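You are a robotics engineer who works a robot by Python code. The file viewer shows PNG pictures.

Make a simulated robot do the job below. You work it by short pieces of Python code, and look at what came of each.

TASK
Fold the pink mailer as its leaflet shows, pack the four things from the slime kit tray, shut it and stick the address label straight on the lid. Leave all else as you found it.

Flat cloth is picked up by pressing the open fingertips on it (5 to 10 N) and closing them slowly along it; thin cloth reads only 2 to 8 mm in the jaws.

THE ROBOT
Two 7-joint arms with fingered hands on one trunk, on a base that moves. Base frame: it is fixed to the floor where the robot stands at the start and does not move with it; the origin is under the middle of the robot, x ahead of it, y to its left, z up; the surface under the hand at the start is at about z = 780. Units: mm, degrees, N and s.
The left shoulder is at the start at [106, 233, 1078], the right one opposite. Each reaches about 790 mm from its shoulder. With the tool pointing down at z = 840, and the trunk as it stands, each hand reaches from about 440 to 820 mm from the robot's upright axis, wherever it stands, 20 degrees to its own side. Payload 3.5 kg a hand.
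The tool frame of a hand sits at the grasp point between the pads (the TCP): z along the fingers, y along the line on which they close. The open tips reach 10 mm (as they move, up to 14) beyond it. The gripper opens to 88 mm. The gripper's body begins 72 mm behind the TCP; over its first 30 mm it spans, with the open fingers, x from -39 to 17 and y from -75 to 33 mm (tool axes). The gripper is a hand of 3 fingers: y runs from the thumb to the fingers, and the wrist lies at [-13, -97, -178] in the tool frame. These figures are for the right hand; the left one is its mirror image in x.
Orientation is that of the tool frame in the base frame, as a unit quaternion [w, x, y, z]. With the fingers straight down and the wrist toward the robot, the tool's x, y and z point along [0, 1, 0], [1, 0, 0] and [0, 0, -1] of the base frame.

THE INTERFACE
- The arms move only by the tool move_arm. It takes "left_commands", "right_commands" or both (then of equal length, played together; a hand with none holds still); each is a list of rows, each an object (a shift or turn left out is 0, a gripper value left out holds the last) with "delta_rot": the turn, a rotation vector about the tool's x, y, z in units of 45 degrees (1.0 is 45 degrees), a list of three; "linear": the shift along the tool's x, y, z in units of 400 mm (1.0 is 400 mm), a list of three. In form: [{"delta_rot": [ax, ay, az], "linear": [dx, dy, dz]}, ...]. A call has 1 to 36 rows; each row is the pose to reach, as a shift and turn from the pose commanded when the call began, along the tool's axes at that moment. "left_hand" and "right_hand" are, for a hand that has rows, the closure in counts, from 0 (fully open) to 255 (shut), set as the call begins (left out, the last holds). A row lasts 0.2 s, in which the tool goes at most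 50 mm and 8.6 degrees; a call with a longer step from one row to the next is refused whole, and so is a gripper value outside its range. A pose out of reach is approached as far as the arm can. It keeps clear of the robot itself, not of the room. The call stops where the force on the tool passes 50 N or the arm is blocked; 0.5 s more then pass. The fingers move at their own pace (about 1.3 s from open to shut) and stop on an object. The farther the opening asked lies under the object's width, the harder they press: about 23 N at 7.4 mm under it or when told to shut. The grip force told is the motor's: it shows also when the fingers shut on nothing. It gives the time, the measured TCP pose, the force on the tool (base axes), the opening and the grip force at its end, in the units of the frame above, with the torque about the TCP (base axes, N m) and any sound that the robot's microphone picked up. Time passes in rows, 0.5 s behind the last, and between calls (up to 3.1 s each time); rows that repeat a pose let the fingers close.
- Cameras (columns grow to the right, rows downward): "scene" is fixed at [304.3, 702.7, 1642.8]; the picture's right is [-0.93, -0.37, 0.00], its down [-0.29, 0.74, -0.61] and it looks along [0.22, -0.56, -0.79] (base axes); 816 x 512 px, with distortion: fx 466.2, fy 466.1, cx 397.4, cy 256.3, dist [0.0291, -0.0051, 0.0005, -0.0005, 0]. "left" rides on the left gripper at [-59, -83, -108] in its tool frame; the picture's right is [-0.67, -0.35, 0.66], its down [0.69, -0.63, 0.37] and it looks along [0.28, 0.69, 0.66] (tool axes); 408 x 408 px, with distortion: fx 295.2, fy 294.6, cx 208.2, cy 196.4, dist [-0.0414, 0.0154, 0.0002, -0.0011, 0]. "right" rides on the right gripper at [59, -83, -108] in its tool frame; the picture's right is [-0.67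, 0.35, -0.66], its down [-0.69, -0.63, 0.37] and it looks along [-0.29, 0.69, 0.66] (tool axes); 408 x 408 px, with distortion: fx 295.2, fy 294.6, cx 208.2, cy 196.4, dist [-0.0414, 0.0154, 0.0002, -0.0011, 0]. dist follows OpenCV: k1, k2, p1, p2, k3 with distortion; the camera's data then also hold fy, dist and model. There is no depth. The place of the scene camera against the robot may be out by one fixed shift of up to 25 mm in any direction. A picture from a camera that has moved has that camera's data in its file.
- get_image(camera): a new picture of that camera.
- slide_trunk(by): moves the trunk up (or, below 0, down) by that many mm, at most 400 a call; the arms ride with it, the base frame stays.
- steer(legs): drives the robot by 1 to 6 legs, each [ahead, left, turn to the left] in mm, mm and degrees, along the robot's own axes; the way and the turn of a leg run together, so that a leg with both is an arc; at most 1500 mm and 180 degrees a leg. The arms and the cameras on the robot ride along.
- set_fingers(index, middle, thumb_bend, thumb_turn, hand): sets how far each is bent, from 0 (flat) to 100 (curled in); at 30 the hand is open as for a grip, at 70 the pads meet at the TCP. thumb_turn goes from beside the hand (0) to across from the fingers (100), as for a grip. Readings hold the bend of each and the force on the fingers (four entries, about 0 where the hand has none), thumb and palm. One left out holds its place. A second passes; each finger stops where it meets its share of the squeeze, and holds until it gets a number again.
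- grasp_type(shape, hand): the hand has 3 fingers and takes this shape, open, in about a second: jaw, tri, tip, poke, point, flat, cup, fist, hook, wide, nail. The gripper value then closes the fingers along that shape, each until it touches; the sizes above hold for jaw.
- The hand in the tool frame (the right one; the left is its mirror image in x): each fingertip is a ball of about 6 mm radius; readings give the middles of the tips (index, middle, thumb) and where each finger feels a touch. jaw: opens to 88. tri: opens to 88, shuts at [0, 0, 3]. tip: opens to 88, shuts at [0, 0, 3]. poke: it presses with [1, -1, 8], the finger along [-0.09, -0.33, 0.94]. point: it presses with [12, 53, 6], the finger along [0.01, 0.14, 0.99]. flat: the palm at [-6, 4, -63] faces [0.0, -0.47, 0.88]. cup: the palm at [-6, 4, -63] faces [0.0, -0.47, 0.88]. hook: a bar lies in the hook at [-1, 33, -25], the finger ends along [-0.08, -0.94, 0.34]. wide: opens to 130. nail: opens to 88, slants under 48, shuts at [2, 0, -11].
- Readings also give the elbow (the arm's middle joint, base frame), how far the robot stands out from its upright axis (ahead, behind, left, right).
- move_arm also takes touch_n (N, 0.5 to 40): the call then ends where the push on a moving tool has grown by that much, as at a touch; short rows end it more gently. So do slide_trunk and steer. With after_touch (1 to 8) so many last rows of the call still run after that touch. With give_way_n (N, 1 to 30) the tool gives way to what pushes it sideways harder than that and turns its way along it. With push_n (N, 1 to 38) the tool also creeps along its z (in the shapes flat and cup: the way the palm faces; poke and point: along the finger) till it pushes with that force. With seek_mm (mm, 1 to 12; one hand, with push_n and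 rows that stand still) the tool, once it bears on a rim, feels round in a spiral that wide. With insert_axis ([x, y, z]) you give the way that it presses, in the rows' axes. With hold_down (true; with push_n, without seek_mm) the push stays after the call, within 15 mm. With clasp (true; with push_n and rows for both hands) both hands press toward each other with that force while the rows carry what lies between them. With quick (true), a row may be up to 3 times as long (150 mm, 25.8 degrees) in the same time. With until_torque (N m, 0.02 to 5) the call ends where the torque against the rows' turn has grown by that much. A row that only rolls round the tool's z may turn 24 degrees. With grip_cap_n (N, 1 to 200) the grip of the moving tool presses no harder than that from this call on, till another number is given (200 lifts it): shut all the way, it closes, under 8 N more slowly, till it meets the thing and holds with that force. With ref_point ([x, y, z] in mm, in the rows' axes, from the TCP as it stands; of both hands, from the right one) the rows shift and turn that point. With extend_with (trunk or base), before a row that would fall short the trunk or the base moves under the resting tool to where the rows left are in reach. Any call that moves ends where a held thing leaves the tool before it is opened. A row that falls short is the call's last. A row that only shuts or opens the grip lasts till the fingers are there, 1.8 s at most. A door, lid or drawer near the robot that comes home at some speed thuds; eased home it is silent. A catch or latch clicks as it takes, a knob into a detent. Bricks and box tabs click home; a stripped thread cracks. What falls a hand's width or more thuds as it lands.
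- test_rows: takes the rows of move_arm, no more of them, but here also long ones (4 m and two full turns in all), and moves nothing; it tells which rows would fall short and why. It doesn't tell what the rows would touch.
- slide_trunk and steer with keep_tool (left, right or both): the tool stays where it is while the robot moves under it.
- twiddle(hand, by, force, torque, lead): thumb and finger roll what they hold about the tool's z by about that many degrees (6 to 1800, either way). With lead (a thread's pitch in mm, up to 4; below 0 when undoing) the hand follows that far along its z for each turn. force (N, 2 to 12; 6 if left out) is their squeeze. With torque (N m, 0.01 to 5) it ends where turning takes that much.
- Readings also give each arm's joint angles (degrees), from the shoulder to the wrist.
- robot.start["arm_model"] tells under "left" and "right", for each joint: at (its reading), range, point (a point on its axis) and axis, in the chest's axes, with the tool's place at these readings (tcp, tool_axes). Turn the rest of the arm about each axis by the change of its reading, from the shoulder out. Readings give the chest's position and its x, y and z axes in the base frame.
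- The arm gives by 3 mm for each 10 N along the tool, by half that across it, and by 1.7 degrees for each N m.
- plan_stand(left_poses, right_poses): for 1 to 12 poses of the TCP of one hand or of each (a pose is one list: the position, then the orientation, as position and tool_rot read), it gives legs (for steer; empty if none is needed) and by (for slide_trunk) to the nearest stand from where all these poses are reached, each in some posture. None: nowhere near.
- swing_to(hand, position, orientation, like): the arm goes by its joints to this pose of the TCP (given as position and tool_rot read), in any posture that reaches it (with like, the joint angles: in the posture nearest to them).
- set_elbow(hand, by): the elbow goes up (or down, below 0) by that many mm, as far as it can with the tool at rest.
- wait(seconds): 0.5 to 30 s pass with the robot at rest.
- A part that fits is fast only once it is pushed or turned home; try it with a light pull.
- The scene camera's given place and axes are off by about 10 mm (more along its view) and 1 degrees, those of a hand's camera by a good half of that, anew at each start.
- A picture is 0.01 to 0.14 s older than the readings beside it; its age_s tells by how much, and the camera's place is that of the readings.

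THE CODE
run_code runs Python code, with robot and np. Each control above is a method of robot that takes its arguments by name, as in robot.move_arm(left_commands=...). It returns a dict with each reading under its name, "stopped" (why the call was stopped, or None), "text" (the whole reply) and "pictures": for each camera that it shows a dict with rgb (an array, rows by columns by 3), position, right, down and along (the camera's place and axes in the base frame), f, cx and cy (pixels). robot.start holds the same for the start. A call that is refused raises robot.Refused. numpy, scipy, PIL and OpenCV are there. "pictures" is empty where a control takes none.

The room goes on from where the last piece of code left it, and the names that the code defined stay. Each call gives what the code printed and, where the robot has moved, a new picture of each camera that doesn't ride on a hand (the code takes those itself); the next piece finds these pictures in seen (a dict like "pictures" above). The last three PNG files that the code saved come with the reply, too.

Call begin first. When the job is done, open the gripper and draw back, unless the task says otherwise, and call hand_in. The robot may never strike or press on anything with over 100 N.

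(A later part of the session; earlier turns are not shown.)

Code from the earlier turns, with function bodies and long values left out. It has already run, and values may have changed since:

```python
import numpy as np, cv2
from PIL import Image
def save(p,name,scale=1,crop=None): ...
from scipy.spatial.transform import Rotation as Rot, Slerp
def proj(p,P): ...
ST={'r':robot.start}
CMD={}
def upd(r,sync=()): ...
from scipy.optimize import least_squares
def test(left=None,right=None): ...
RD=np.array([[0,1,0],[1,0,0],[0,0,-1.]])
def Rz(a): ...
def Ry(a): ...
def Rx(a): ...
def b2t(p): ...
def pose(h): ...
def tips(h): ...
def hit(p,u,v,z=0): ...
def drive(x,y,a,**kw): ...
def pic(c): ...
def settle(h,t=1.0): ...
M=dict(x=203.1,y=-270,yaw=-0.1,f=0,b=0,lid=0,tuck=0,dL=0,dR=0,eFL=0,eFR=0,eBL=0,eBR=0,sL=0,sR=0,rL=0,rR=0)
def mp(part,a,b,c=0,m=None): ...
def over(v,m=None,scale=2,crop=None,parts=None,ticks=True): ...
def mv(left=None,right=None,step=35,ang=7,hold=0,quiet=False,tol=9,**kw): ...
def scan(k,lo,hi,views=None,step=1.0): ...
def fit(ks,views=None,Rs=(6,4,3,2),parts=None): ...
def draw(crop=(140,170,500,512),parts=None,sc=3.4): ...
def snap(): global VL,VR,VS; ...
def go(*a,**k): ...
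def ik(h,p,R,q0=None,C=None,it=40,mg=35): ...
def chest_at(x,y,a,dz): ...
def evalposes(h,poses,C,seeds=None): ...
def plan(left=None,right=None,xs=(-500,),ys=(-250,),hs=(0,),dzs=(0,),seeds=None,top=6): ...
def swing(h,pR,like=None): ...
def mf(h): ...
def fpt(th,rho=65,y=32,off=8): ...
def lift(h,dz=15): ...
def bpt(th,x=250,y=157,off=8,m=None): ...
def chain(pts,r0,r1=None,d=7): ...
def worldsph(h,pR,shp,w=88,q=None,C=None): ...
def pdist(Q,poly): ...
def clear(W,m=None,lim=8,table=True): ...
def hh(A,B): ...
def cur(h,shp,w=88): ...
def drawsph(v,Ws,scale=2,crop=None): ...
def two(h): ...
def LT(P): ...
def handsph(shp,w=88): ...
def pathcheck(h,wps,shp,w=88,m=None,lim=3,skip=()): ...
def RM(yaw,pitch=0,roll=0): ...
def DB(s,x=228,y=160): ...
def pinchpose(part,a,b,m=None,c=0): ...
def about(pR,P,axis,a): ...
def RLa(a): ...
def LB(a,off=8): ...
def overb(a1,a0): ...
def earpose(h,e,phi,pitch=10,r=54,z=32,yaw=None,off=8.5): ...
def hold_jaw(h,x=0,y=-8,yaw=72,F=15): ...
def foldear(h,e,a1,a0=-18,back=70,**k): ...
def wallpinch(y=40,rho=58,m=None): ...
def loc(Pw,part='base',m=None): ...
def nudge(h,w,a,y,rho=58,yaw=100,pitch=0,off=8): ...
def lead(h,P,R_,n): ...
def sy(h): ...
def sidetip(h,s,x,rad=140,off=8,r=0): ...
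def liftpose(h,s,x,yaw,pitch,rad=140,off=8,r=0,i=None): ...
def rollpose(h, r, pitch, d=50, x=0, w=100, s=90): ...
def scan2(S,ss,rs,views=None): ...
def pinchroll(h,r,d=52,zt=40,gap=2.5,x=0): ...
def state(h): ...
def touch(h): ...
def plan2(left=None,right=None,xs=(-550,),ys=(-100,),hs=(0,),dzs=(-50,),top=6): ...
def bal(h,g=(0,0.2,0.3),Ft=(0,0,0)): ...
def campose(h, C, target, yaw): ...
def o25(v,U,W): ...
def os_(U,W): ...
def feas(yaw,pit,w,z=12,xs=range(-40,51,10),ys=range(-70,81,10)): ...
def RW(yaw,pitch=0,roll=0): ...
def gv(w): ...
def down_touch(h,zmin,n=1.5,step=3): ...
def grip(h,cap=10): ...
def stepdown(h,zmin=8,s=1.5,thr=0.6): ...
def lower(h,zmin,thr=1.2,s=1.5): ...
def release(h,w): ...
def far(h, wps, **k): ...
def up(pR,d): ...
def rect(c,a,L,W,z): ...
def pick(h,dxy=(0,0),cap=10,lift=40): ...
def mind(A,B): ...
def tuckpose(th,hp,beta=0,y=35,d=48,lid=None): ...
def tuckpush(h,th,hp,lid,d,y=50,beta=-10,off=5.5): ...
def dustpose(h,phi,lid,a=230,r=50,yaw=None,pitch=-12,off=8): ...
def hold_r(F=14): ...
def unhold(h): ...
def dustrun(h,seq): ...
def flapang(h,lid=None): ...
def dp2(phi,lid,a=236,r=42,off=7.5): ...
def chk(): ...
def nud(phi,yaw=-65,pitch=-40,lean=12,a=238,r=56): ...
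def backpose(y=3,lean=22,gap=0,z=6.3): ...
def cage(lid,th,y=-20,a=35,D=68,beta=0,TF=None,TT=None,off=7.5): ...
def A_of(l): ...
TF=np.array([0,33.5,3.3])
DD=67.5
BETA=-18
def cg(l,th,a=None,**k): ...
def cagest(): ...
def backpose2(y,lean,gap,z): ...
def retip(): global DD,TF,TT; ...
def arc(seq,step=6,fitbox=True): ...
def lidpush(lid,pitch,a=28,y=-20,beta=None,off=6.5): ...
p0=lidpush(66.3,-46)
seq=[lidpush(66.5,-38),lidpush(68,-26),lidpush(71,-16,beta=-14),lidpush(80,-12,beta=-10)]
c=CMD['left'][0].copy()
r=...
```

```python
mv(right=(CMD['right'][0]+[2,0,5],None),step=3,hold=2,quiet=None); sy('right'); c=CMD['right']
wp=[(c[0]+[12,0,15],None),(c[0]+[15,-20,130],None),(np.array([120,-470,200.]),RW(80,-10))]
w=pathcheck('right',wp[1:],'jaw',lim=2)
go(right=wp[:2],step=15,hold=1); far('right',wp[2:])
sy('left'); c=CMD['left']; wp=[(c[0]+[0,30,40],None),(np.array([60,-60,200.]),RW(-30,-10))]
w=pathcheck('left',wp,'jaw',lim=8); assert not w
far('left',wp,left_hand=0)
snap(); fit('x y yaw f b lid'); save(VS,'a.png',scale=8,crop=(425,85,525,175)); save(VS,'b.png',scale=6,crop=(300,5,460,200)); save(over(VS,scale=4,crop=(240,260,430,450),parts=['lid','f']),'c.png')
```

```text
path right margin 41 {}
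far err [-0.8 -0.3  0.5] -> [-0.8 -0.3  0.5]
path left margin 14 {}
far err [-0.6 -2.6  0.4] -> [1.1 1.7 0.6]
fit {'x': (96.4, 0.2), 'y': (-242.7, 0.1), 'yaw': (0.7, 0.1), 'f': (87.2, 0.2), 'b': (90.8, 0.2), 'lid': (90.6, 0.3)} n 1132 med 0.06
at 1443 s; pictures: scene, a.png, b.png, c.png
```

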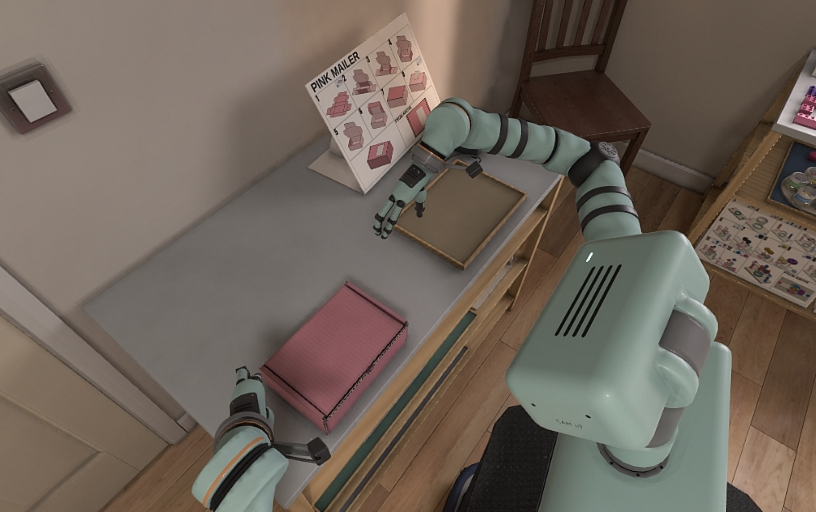

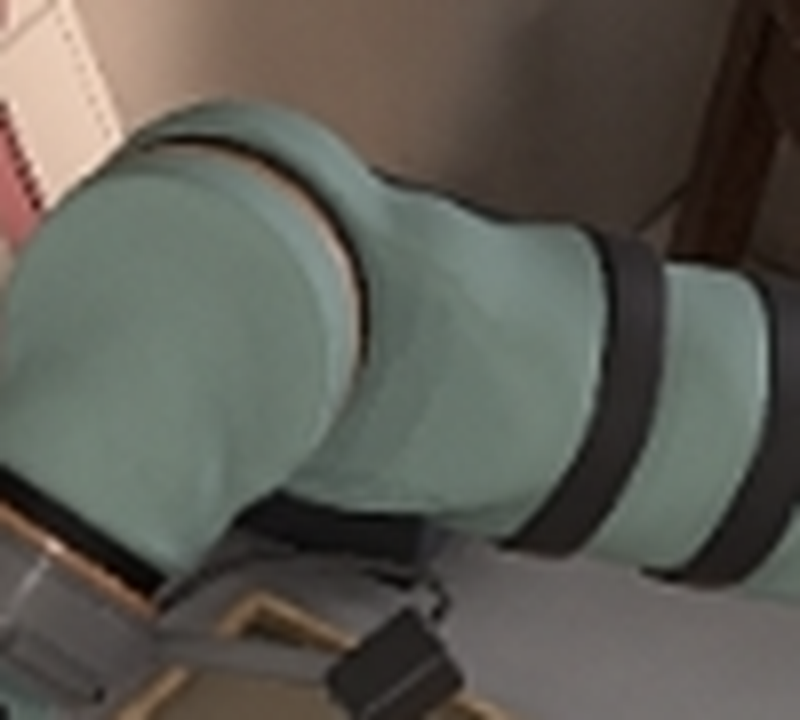

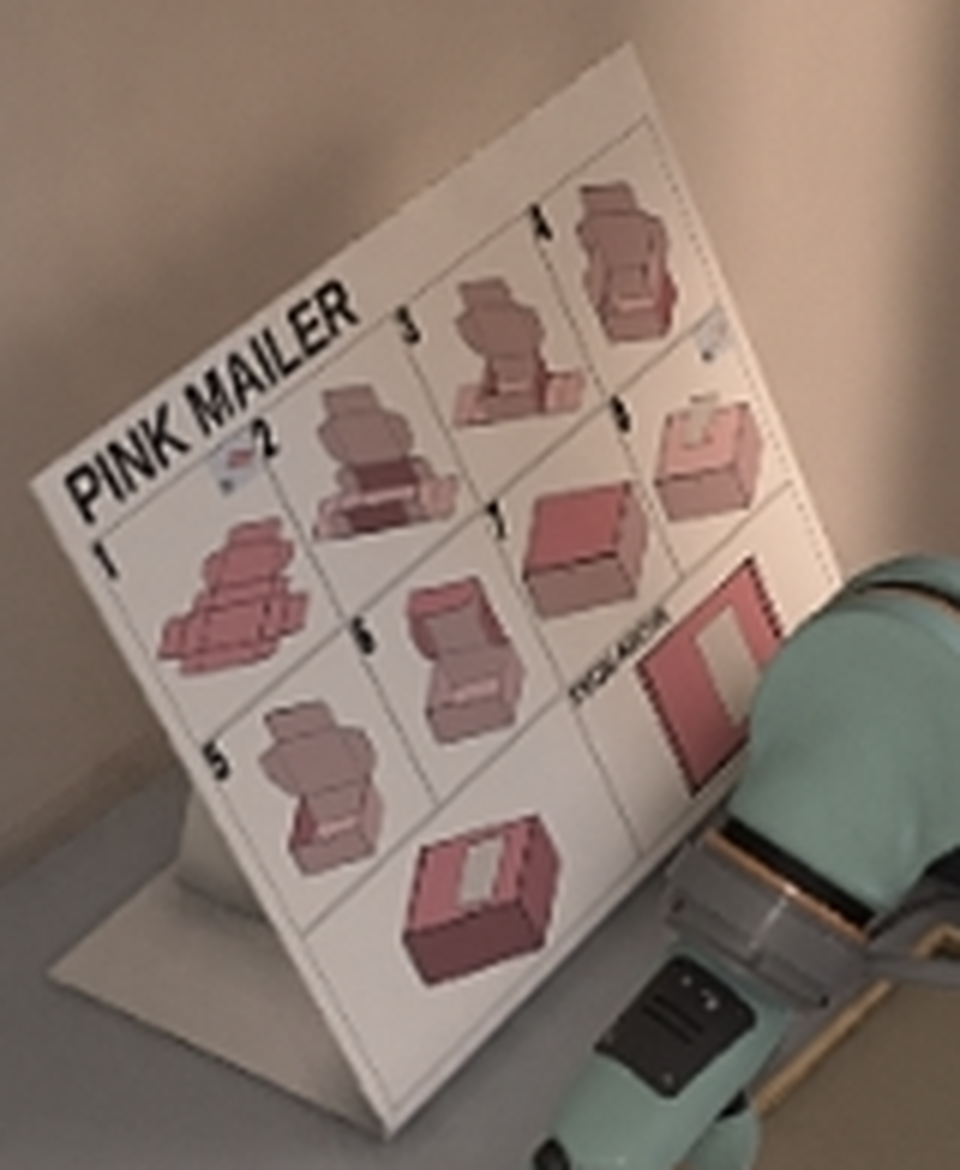

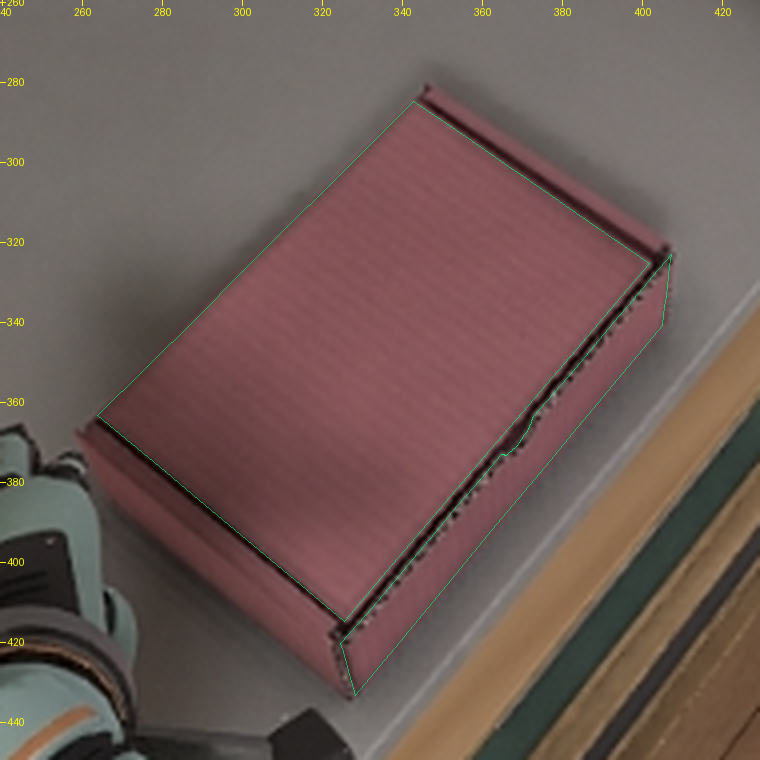

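```python
print('chair leg',hit(VS,608,203,-780),'seat',hit(VS,650,125,-330),hit(VS,565,143,-330),'craft leg',hit(VS,672,266,-780),hit(VS,816,310,-640),'table corner',hit(VS,572,161,0))
print([ (k,v) for k,v in ST['r'].items() if 'stand' in k or 'out' in k])
def RP(yaw,down,roll=0): return Rz(yaw)@Ry(down)@Rx(roll)@Rz(180)@Ry(90)@RD
print(np.round(RP(0,0),2))
Rp=[(np.array([120,-520,200.]),RW(130,10)),(np.array([100,-600,200.]),RW(170,50)),(np.array([100,-975,150.]),RP(0,15)),(np.array([195,-975,82.]),RP(0,5))]
q=None
for P in Rp[:2]:
    q,e,mg=ik('right',*P,q0=q); print(np.round(q),round(e),round(mg))
import itertools
for x,y,a in itertools.product((-460,-520),(-600,-700,-780),(0,-15)):
    C=chest_at(x,y,a,0); out=[]
    for q0 in ([60,50,-50,90,-100,70,0],[40,40,-20,100,60,-50,150],[40,40,-20,100,-60,50,-40]):
        q2=np.array(q0,float); mn=99
        for P in Rp[2:]:
            q2,e,mg=ik('right',*P,q2,C); mn=min(mn,mg-e)
        out.append((round(mn),np.round(q2).astype(int).tolist()))
    print(x,y,a,out)
```

```text
chair leg [  -68.4 -1878.6  -780. ] seat [  -71.8 -1889.3  -330. ] [  149.9 -1575.2  -330. ] craft leg [ -437.6 -1687.4  -780. ] [ -898.8 -1665.   -640. ] table corner [   -7.  -1084.3     0. ]
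[("left joints allow a turn about the tool's z of", [90.0, -80.0]), ('stands out', [578.0, 261.0, 511.0, 589.0])]
[[-0. -0.  1.]
 [-1.  0. -0.]
 [ 0. -1. -0.]]
[  80.   83.  -47.   88. -105.  131.   47.] 0 33
[  70.  112.  -46.  122. -108.   97.   27.] 0 22
-460 -600 0 [(15, [60, 80, -57, 102, -149, 49, 45]), (7, [95, -14, 104, 102, 0, -89, 129]), (15, [60, 80, -57, 102, -149, 50, 45])]
-460 -600 -15 [(23, [90, 58, -86, 86, -141, 42, 48]), (-76, [90, -23, 86, 86, -4, -81, 141]), (23, [90, 58, -87, 86, -141, 41, 49])]
-460 -700 0 [(3, [85, 73, -86, 107, -161, 58, 67]), (-119, [101, -23, 107, 108, -7, -78, 131]), (3, [85, 73, -86, 107, -161, 58, 67])]
-460 -700 -15 [(15, [106, 47, -107, 90, -149, 44, 76]), (-195, [64, -23, 41, 90, 3, -85, 172]), (15, [107, 47, -107, 90, -149, 44, 76])]
-460 -780 0 [(3, [110, 58, -114, 106, -161, 58, 90]), (-197, [60, -23, 45, 108, -2, -88, 172]), (3, [110, 58, -114, 106, -161, 58, 90])]
-460 -780 -15 [(16, [115, 34, -115, 88, -148, 47, 88]), (-278, [62, -23, 33, 92, -7, -83, 172]), (16, [115, 34, -116, 88, -148, 47, 88])]
-520 -600 0 [(24, [72, 72, -68, 85, -140, 44, 39]), (10, [95, -8, 102, 86, -8, -79, 132]), (25, [73, 73, -70, 85, -139, 43, 40])]
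-520 -600 -15 [(33, [87, 46, -76, 65, -131, 42, 27]), (-20, [100, -16, 103, 65, -21, -63, 136]), (33, [87, 46, -76, 65, -131, 42, 27])]
-520 -700 0 [(14, [95, 65, -96, 91, -150, 47, 67]), (-67, [109, -19, 119, 91, -20, -63, 125]), (14, [95, 65, -97, 91, -150, 47, 67])]
-520 -700 -15 [(30, [104, 38, -104, 70, -134, 38, 60]), (-173, [95, -23, 88, 72, -20, -63, 150]), (30, [104, 38, -104, 70, -134, 37, 60])]
-520 -780 0 [(14, [109, 52, -115, 90, -150, 47, 85]), (-184, [92, -23, 88, 94, -17, -68, 151]), (14, [109, 52, -114, 90, -150, 48, 85])]
-520 -780 -15 [(31, [111, 27, -113, 68, -133, 39, 73]), (-284, [80, -23, 57, 74, -18, -68, 172]), (31, [111, 27, -113, 68, -133, 39, 73])]
at 1443 s; pictures: none, as the robot has not moved
```

```python
drive(-540,-620,-12); print(np.round(pose('left')[0]),np.round(pose('right')[0]),ST['r']['right_joint angles'])
wp=[(np.array([-30,-960,215.]),RW(120,10)),(np.array([-10,-990,215.]),RW(165,50)),(np.array([70,-975,175.]),RP(0,15))]
pathcheck('right',wp,'jaw'); test(right=wp)
```

```text
stand [-537.3 -627.2  -12.1] None
[  -1. -621.  199.] [ -112. -1021.   198.] [46.0, 86.4, -12.7, 103.1, -81.3, 83.0, 114.8]
path right margin 32 {}
every row is in reach
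right fingertips at the last pose, as now bent (base frame): [[295.0, -319.0, 909.0], [299.0, -305.0, 907.0], [319.0, -320.0, 1004.0]]
at 1447 s; pictures: scene
```

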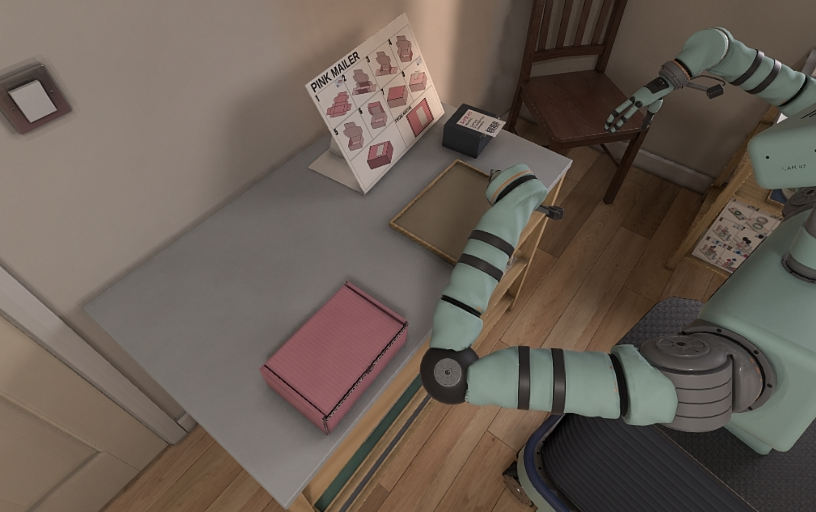

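```python
far('right',wp); print(ST['r']['right_joint angles'],np.round(b2t(ST['r']['right_elbow'])) if 'right_elbow' in ST['r'] else '')
snap(); V1=VR; S1=VS; L1=VL
save(VR,'a.png',scale=2.6); save(VS,'b.png',scale=10,crop=(430,90,520,170)); save(VL,'c.png',scale=2.6)
```

```text
far err [-0.4  1.  -0.9] -> [-0.4  1.  -0.9]
[86.1, 69.2, -60.9, 103.4, -135.9, 77.7, 24.8] [ -312. -1127.   297.]
at 1453 s; pictures: scene, a.png, b.png, c.png
```

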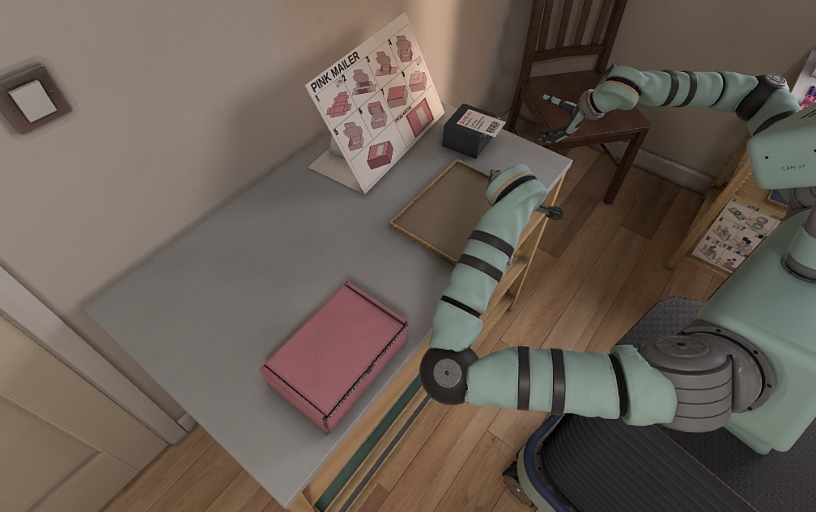

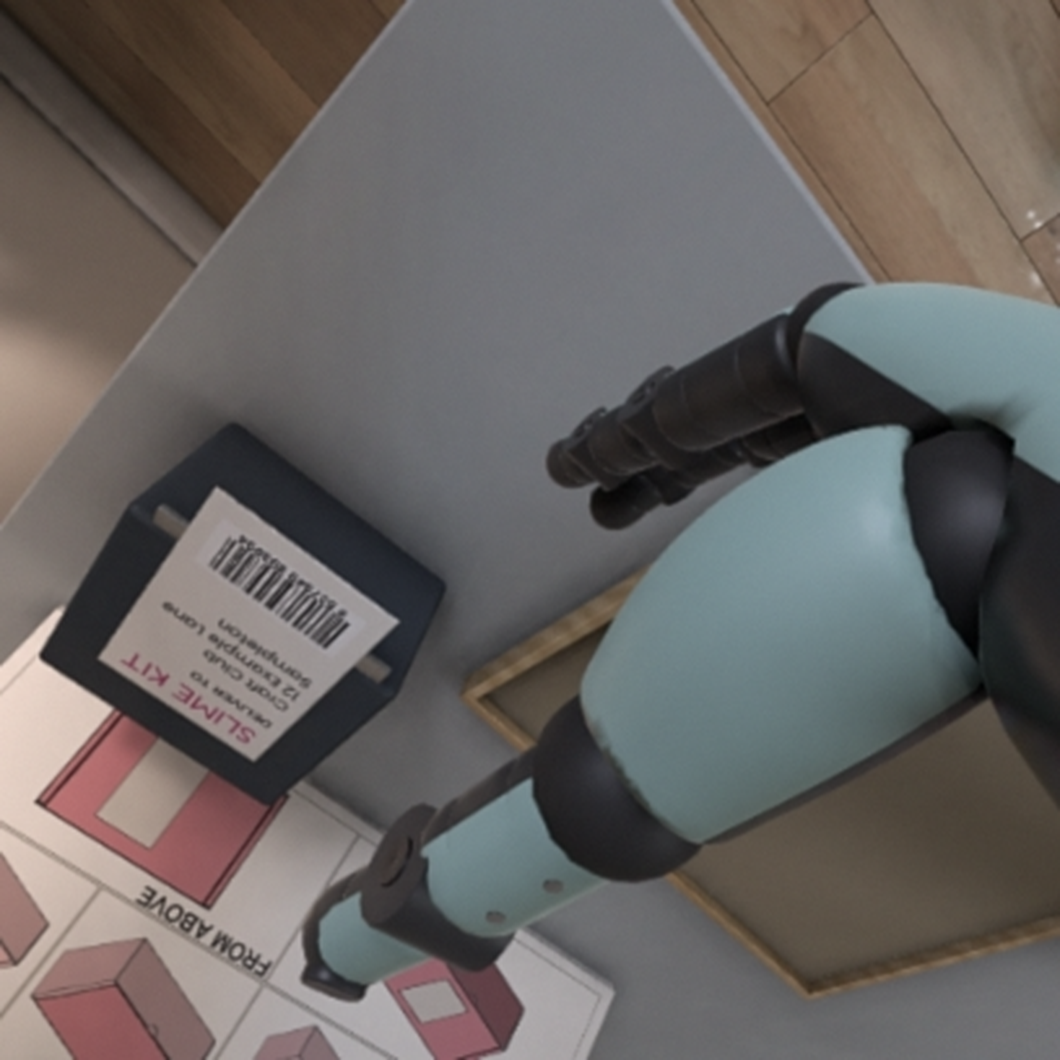

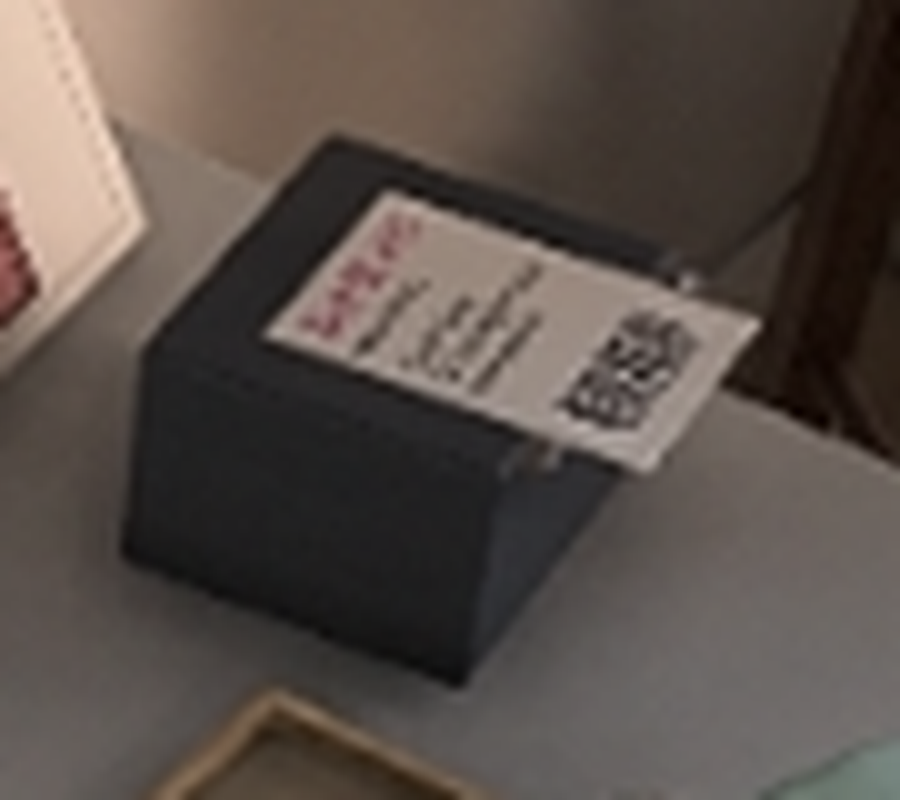

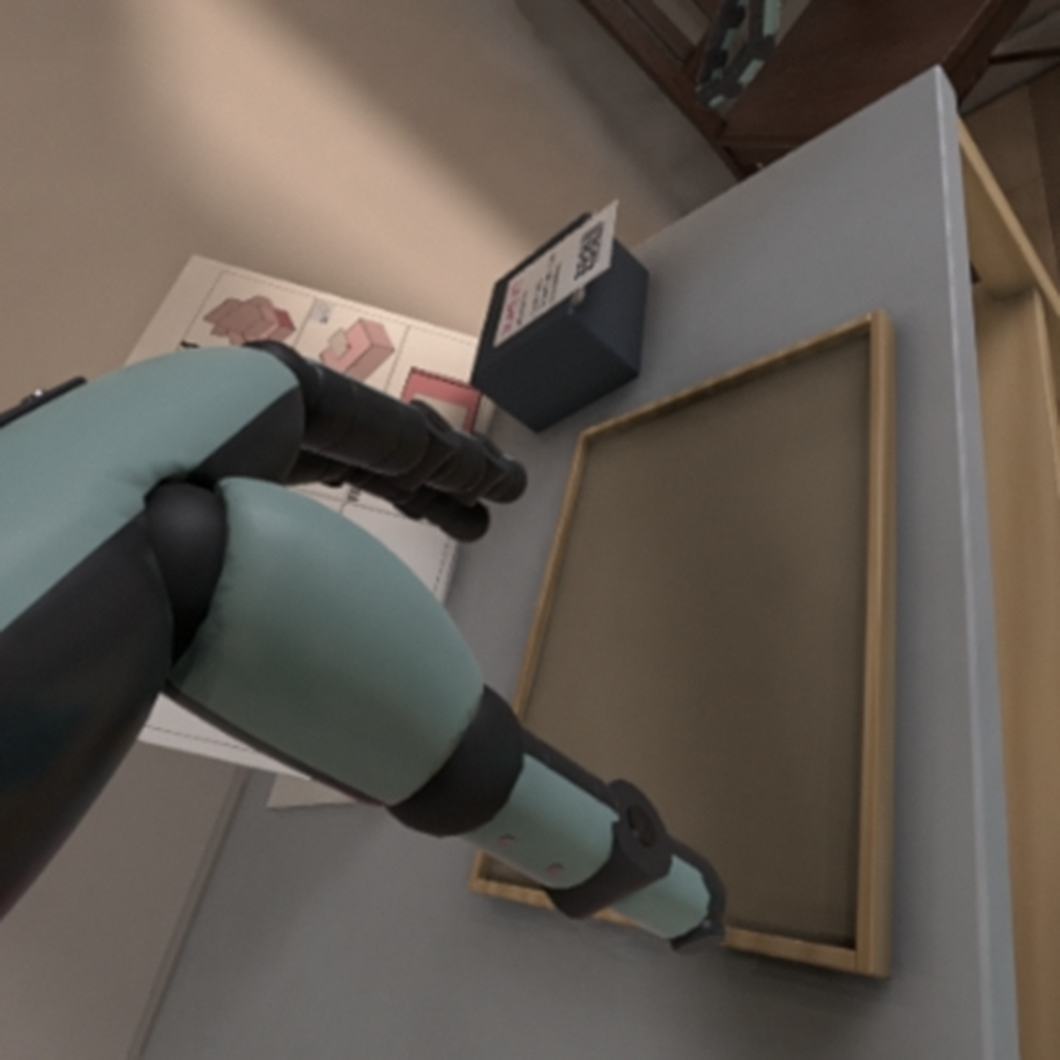

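```python
def px(x,y,s,o=(0,0)): return ((x+0.5)/s-0.5+o[0],(y+0.5)/s-0.5+o[1])
obs={'NR':[(V1,px(217,487,2.6)),(S1,px(763,318,10,(430,90))),(L1,px(618,201,2.6))],
'NL':[(V1,px(399,621,2.6)),(S1,px(651,473,10,(430,90))),(L1,px(610,267,2.6))],
'FL':[(V1,px(254,762,2.6)),(S1,px(265,335,10,(430,90))),(L1,px(493,348,2.6))],
'FR':[(V1,px(99,660,2.6)),(S1,px(386,190,10,(430,90))),(L1,px(508,283,2.6))],
'dispNLbot':[(V1,px(446,587,2.6)),(S1,px(467,690,10,(430,90))),(L1,px(639,374,2.6))],
'dispNLtop':[(V1,px(394,700,2.6)),(S1,px(500,468,10,(430,90))),(L1,px(570,315,2.6))],
'barL':[(V1,px(386,675,2.6)),(S1,px(548,465,10,(430,90))),(L1,px(577,300,2.6))]}
def tri2(o):
    f=lambda P:np.concatenate([np.ravel(proj(v,np.array([P])))-np.array(u) for v,u in o])
    s=least_squares(f,[240,-970,80.]); return s.x,np.round(s.fun,1)
LC={}
for k,o in obs.items():
    LC[k],e=tri2(o); print(k,np.round(LC[k],1),e)
print(np.linalg.norm(LC['NR']-LC['NL']),np.linalg.norm(LC['FR']-LC['FL']),np.linalg.norm(LC['NL']-LC['FL']),np.linalg.norm(LC['NR']-LC['FR']))
```

```text
NR [  188.7 -1034.2    71.2] [-0.1  0.1  0.1  0.2  0.1 -0. ]
NL [ 178.  -957.7   72.3] [-0.  -0.   0.3 -0.1 -0.1  0.2]
FL [ 293.9 -943.7   72.6] [ 0.1  0.  -0.2 -0.4  0.3  0. ]
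FR [  304.2 -1020.1    72. ] [ 0.   0.1 -0.3 -0.4  0.6 -0.1]
dispNLbot [ 209.3 -933.2   -0.6] [ 0.1 -0.1  0.1 -0.6  0.1  0.3]
dispNLtop [ 210.  -932.7   72.1] [ 0.  -0.1  0.2  0.5 -0.5 -0.1]
barL [ 203.1 -942.9   72. ] [-0.1  0.3 -0.4 -0.1  0.7 -0.2]
77.21201552992244 77.0553709980621 116.75707582346264 116.447896047319
at 1453 s; pictures: none, as the robot has not moved
```

```python
wp=[(np.array([150,-900,185.]),RP(-10,-5)),(np.array([235,-870,165.]),RP(-22,-12))]
test(right=wp); print(mind(worldsph('right',wp[1],'jaw'),worldsph('left',CMD['left'],'jaw')))
far('right',wp,step=25); V2=pic('right'); save(V2['rgb'][::-1,::-1].copy(),'a.png',scale=3)
```

```text
every row is in reach
right fingertips at the last pose, as now bent (base frame): [[500.0, -272.0, 898.0], [509.0, -261.0, 896.0], [486.0, -254.0, 994.0]]
(73, 'wrist', 'idx')
far err [-0.5 -0.5  0.2] -> [-0.5 -0.5  0.2]
at 1456 s; pictures: scene, a.png
```

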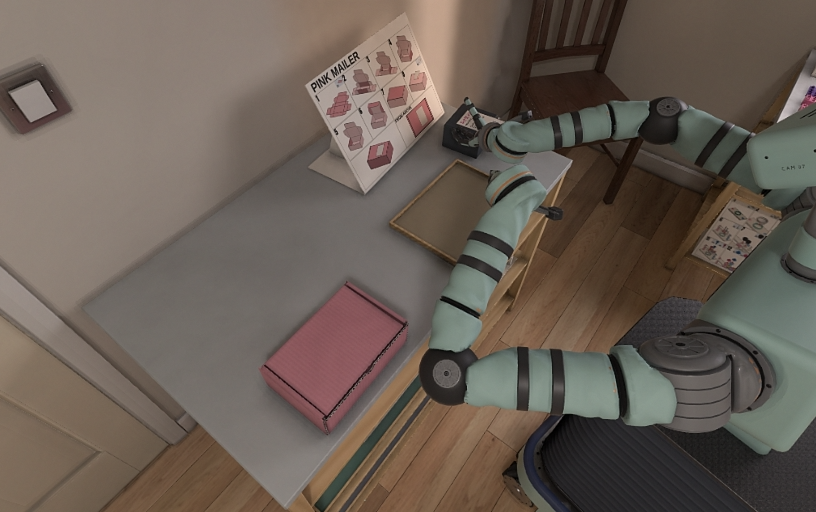

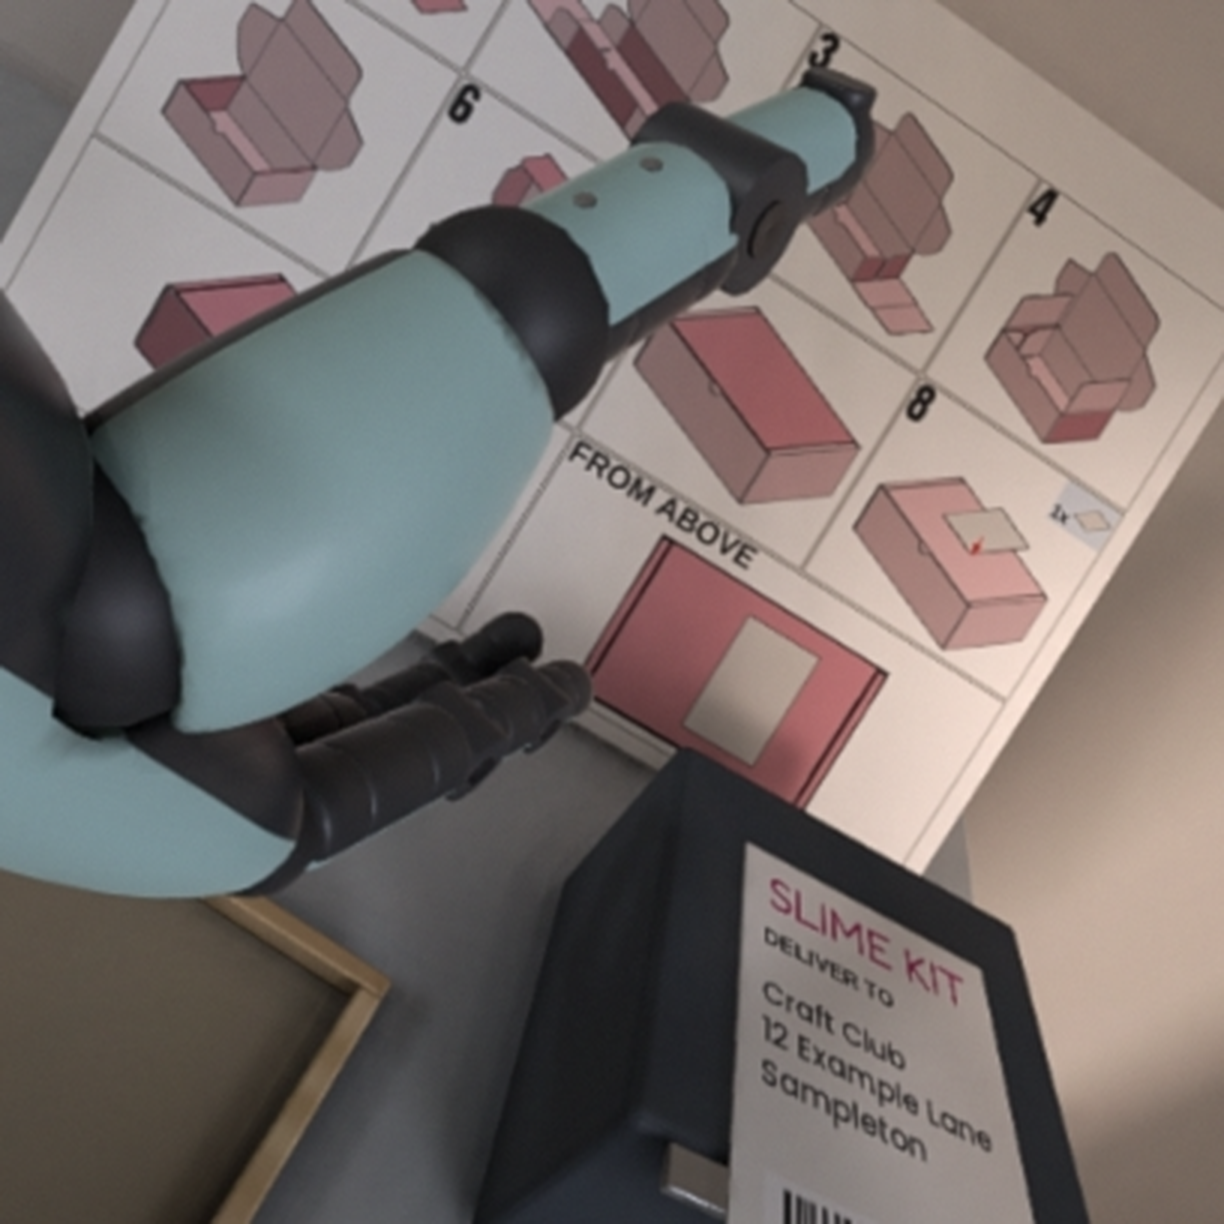

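```python
def fl(x,y): return 407-((x+0.5)/3-0.5),407-((y+0.5)/3-0.5)
pts=dict(lTL=(750,615),lTR=(818,659),lBR=(753,765),lBL=(685,723),bTL=(664,535),bTR=(888,673),bL=(587,667),bB1=(592,699),bB2=(680,750),bR=(808,807),iTL=(676,543),iTR=(876,667))
o=hit(V2,204,204,0)*0+np.array(V2['position']); 
import copy
def plane_pts(lean,yaw=4.1):
    e1=Rz(yaw)@[0,-1,0]; e2=Rz(yaw)@[np.sin(np.radians(lean)),0,np.cos(np.radians(lean))]; n=np.cross(e1,e2); P0=np.array([364.6,-631.1,0]); out={}
    for k,(x,y) in pts.items():
        a=hit(V2,*fl(x,y),0); b=hit(V2,*fl(x,y),50); d=b-a; P=a+d*((P0-a)@n)/(d@n); out[k]=np.array([(P-P0)@e1,(P-P0)@e2])
    return out
for lean in (15,20,25,30):
    O=plane_pts(lean); s=241/(O['bTR'][0]-O['bTL'][0]); c=np.array([(O['bTR'][0]+O['bTL'][0]+O['bL'][0]+O['bR'][0])/4,(O['bTL'][1]+O['bTR'][1]+O['bB1'][1]+O['bB2'][1])/4])
    print(lean,{k:np.round((v-c)*s,1).tolist() for k,v in O.items()})
wp=[(np.array([150,-900,185.]),RP(-10,-5)),(np.array([110,-1000,130.]),RP(7.3,5))]
far('right',wp,step=25)
```

```text
15 {'lTL': [-22.9, 63.3], 'lTR': [52.5, 62.3], 'lBR': [65.1, -58.4], 'lBL': [-12.9, -57.6], 'bTL': [-127.9, 83.2], 'bTR': [113.1, 85.8], 'bL': [-119.9, -60.3], 'bB1': [-99.1, -85.3], 'bB2': [-1.3, -83.7], 'bR': [134.7, -66.2], 'iTL': [-115.1, 82.9], 'iTR': [100.6, 84.5]}
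20 {'lTL': [-21.6, 61.1], 'lTR': [53.6, 60.0], 'lBR': [62.5, -57.0], 'lBL': [-14.2, -56.2], 'bTL': [-126.0, 80.7], 'bTR': [115.0, 83.2], 'bL': [-119.6, -58.9], 'bB1': [-99.4, -82.7], 'bB2': [-3.4, -81.2], 'bR': [130.7, -64.5], 'iTL': [-113.2, 80.3], 'iTR': [102.4, 82.0]}
25 {'lTL': [-20.3, 59.4], 'lTR': [54.7, 58.3], 'lBR': [60.0, -56.1], 'lBL': [-15.5, -55.4], 'bTL': [-124.3, 78.8], 'bTR': [116.7, 81.3], 'bL': [-119.2, -57.9], 'bB1': [-99.7, -80.8], 'bB2': [-5.4, -79.4], 'bR': [126.9, -63.3], 'iTL': [-111.5, 78.5], 'iTR': [104.1, 80.1]}
30 {'lTL': [-19.0, 58.2], 'lTR': [55.7, 57.2], 'lBR': [57.6, -55.7], 'lBL': [-16.7, -54.9], 'bTL': [-122.6, 77.7], 'bTR': [118.4, 80.2], 'bL': [-118.9, -57.4], 'bB1': [-100.0, -79.6], 'bB2': [-7.3, -78.2], 'bR': [123.2, -62.6], 'iTL': [-109.9, 77.3], 'iTR': [105.7, 79.0]}
far err [ 0.4 -2.2 -0. ] -> [0.7 0.3 0.3]
at 1460 s; pictures: scene
```

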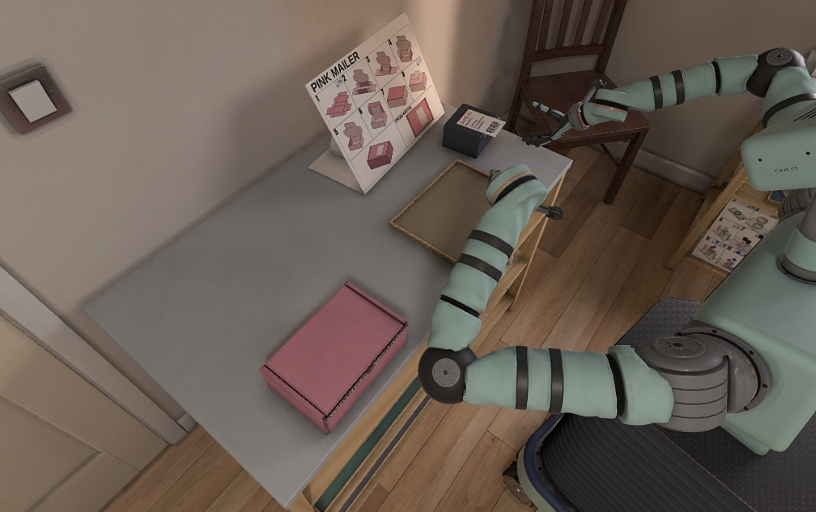

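```python
LY=7.3; ax=Rz(LY)@[1,0,0]; NM=(LC['NR']+LC['NL'])/2; RG=RP(LY,0)
PG=NM+ax*7+RG@[2,0,0]*0; print(PG)
r=mv(right=(PG-ax*45+[0,0,12],RG),step=15,hold=3,right_hand=gv(30),quiet=True); settle('right',1.0)
sy('right'); go(right=(PG-ax*22,RG),step=8,hold=3)
print(np.round(pose('right')[0]-(PG-ax*22),1),np.round(tips('right'),1),ST['r']['right_joint angles'])
snap(); V3=VR
def showpts(v,P,name,scale=3,crop=None,close=True):
    im=Image.fromarray(v['rgb']).resize((v['rgb'].shape[1]*scale,v['rgb'].shape[0]*scale),Image.LANCZOS)
    from PIL import ImageDraw
    d=ImageDraw.Draw(im)
    for Q,col in P:
        uv=(proj(v,np.array(Q))+0.5)*scale-0.5
        for u in uv: d.ellipse([u[0]-3,u[1]-3,u[0]+3,u[1]+3],outline=col)
    if crop: im=im.crop([c*scale for c in crop])
    im.save(name)
showpts(VR,[(list(LC.values()),'lime'),(tips('right'),'yellow')],'a.png'); showpts(VL,[(list(LC.values()),'lime'),(tips('right'),'yellow')],'b.png',scale=7,crop=(170,20,300,170))
```

```text
[ 190.2 -995.    71.7]
right jaw [57.0, 57.0, 56.0, 100.0] [[5.7, 20.9, 2.4], [-8.0, 19.7, 2.8], [-0.4, -20.6, 1.6]] 29.3
[-2.   0.6  1.2] [[  169.6 -1002.7    52. ]
 [  168.3  -989.     53.2]
 [  167.9  -996.6    93.5]] [96.2, 58.8, -99.2, 78.5, -136.3, 21.9, 55.2]
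at 1464 s; pictures: scene, a.png, b.png
```

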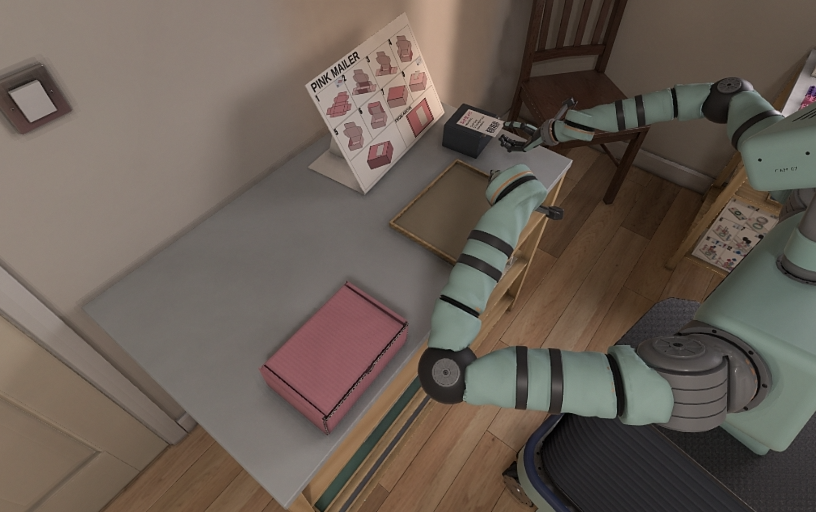

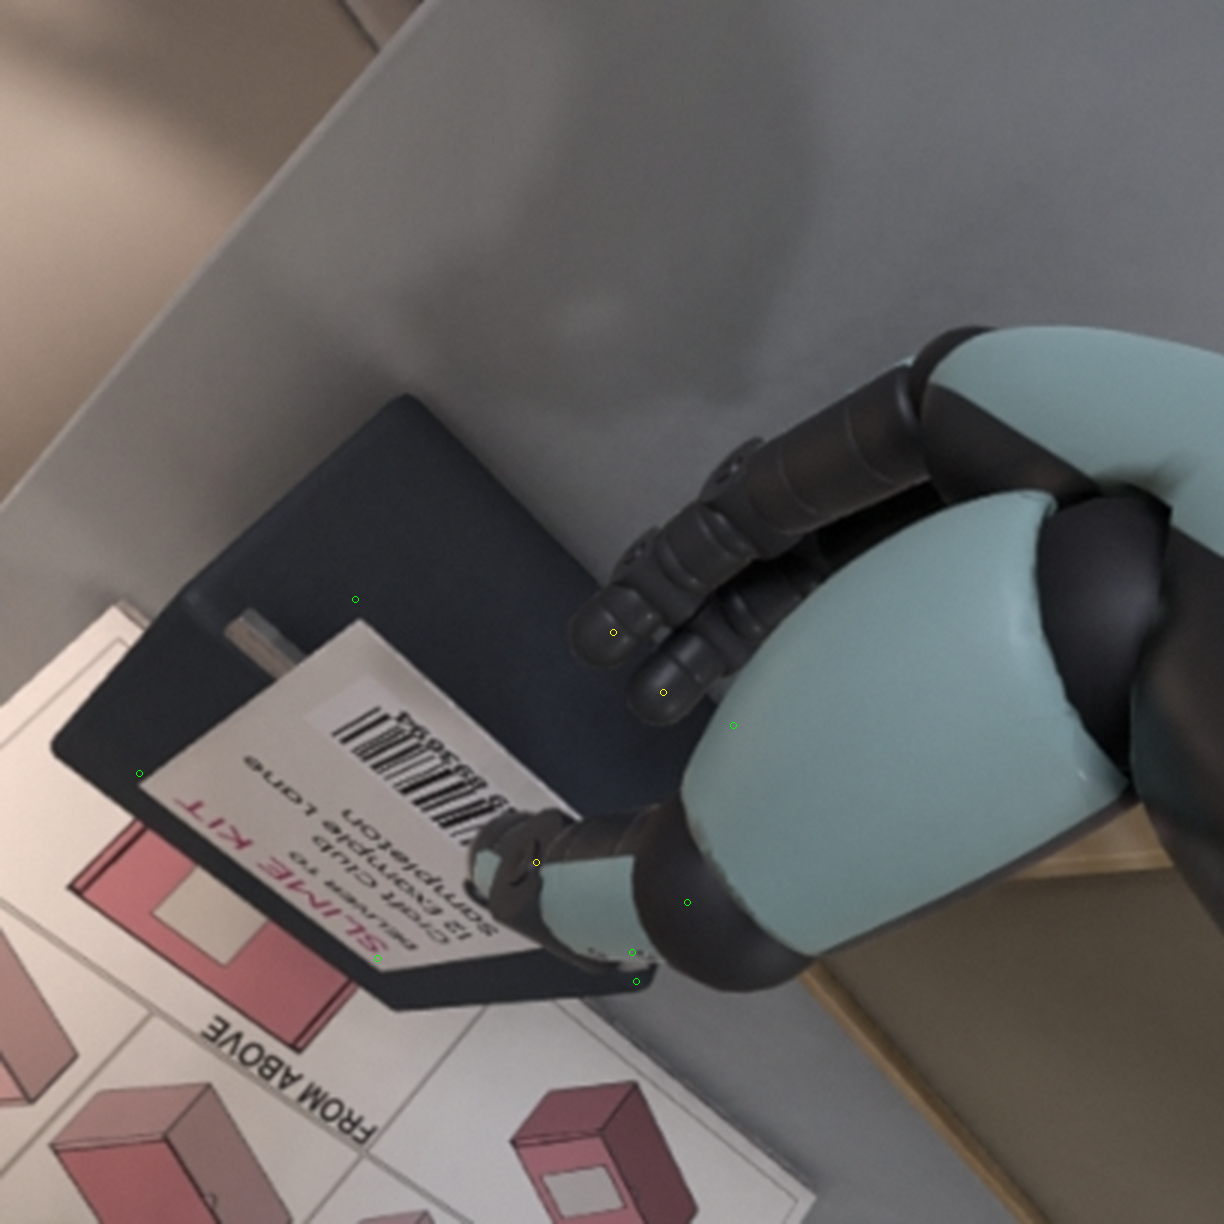

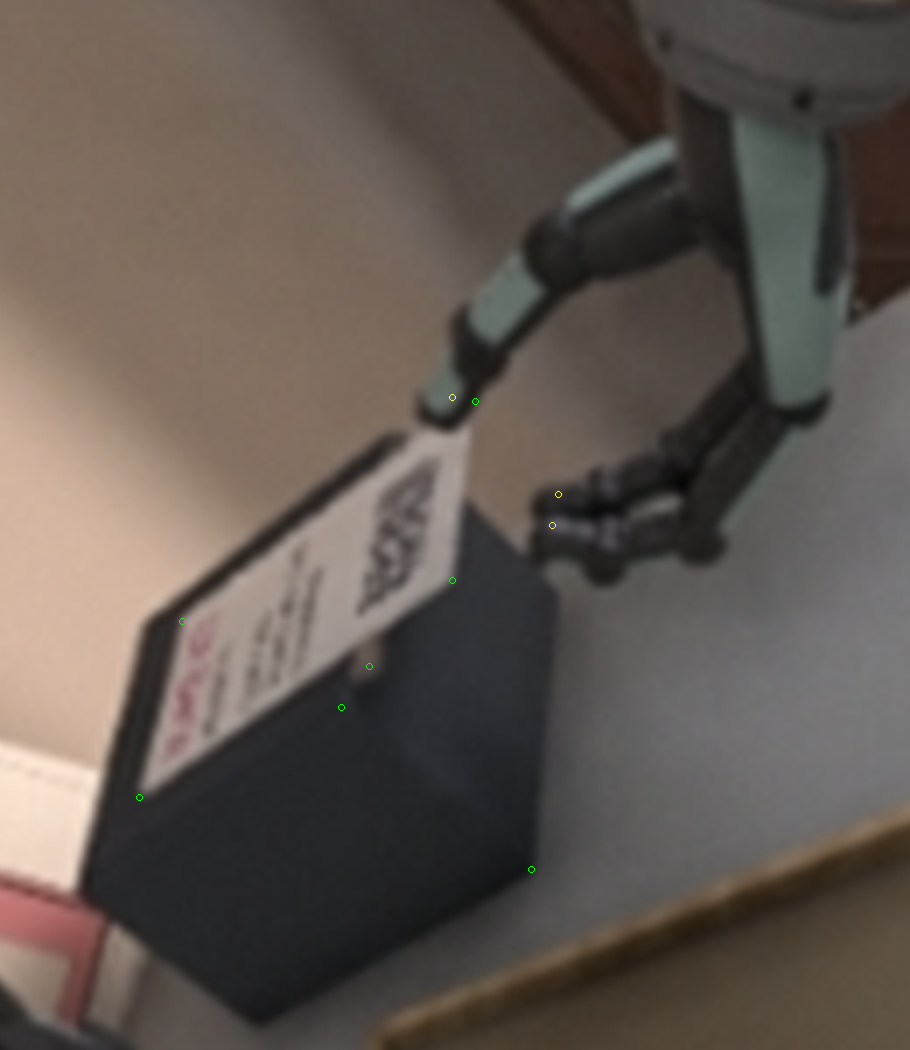

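```python
go(right=(CMD['right'][0]+ax*22+[0,1,0.5],RG),step=4,hold=3); print(np.round(pose('right')[0]-PG,1),np.round(tips('right'),1),np.round(mf('right'),1))
def rs():
    r=ST['r']; print(' w',r['right_gripper_width'],'grip',r['right_gripper_force'],'ff',r['right_finger forces'],'F',np.round(mf('right'),1),'tq',r['right_torque'],'tipz',np.round(tips('right')[:,2],1),'touch',r['right_touch'],[l for l in r['text'].split('\n') if 'sound' in l or 'click' in l or 'heard' in l])
for w_ in (16,10):
    r=mv(right=CMD['right'],hold=4,right_hand=gv(w_),quiet=True); rs()
snap(); showpts(VR,[(list(LC.values()),'lime'),(tips('right'),'yellow')],'a.png'); showpts(VL,[(list(LC.values()),'lime'),(tips('right'),'yellow')],'b.png',scale=7,crop=(170,20,300,170)); save(VS,'c.png',scale=8,crop=(430,80,560,170))
```

```text
[0.  2.1 1. ] [[ 193.4 -998.3   51.8]
 [ 192.1 -984.7   53. ]
 [ 191.7 -992.3   93.3]] [-0.1 -0.1  0.1]
Traceback (most recent call last):
  File "code224", line 6, in <module>
    r=mv(right=CMD['right'],hold=4,right_hand=gv(w_),quiet=True); rs()
                                                                  ~~^^
  File "code224", line 4, in rs
    r=ST['r']; print(' w',r['right_gripper_width'],'grip',r['right_gripper_force'],'ff',r['right_finger forces'],'F',np.round(mf('right'),1),'tq',r['right_torque'],'tipz',np.round(tips('right')[:,2],1),'touch',r['right_touch'],[l for l in r['text'].split('\n') if 'sound' in l or 'click' in l or 'heard' in l])
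                                                                                                                                                                                                                  ~^^^^^^^^^^^^^^^
KeyError: 'right_touch'
at 1468 s; pictures: scene
```

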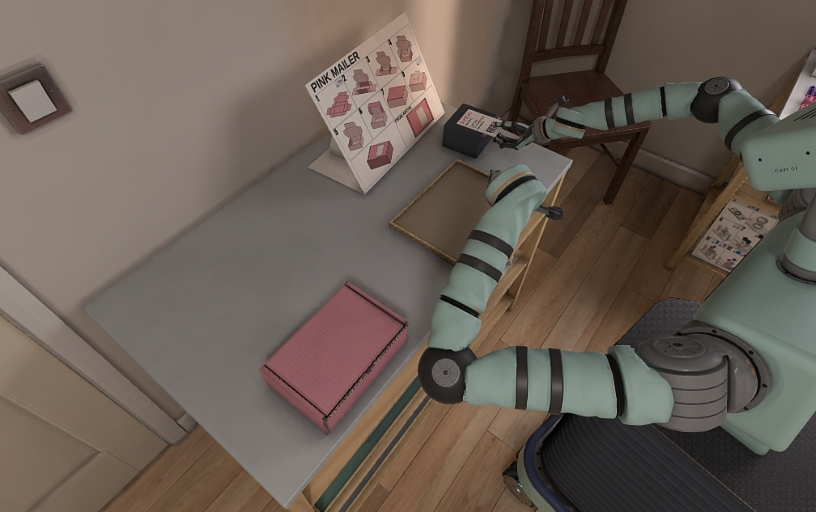

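```python
def rs(h='right'):
    r=ST['r']; print(' w',r[h+'_gripper_width'],'grip',r[h+'_gripper_force'],'ff',r[h+'_finger forces'],'F',np.round(mf(h),1),'tq',r[h+'_torque'],'tipz',np.round(tips(h)[:,2],1),'touch',r.get(h+'_touch'),r['stopped'],[l for l in r['text'].split('\n') if 'sound' in l or 'click' in l or 'heard' in l])
rs()
r=mv(right=CMD['right'],hold=4,right_hand=gv(9),quiet=True); rs()
def lshow():
    snap(); showpts(VR,[(list(LC.values()),'lime'),(tips('right'),'yellow')],'a.png'); showpts(VL,[(list(LC.values()),'lime'),(tips('right'),'yellow')],'b.png',scale=7,crop=(170,20,300,170)); save(VS,'c.png',scale=8,crop=(430,80,560,170))
lshow()
```

```text
w 14.4 grip 0.1 ff [0.0, 0.0, 0.0, 0.0, 0.0, 0.0] F [-0.1  0.2 -0.1] tq [0.02, 0.05, -0.01] tipz [59.1 58.4 86.9] touch None None []
 w 10.0 grip 0.1 ff [0.0, 0.1, 0.0, 0.1, 0.0, 0.1] F [ 0.1  0.1 -0.2] tq [0.01, -0.01, -0.01] tipz [62.2 62.6 83.4] touch None None []
at 1470 s; pictures: scene, a.png, b.png, c.png
```

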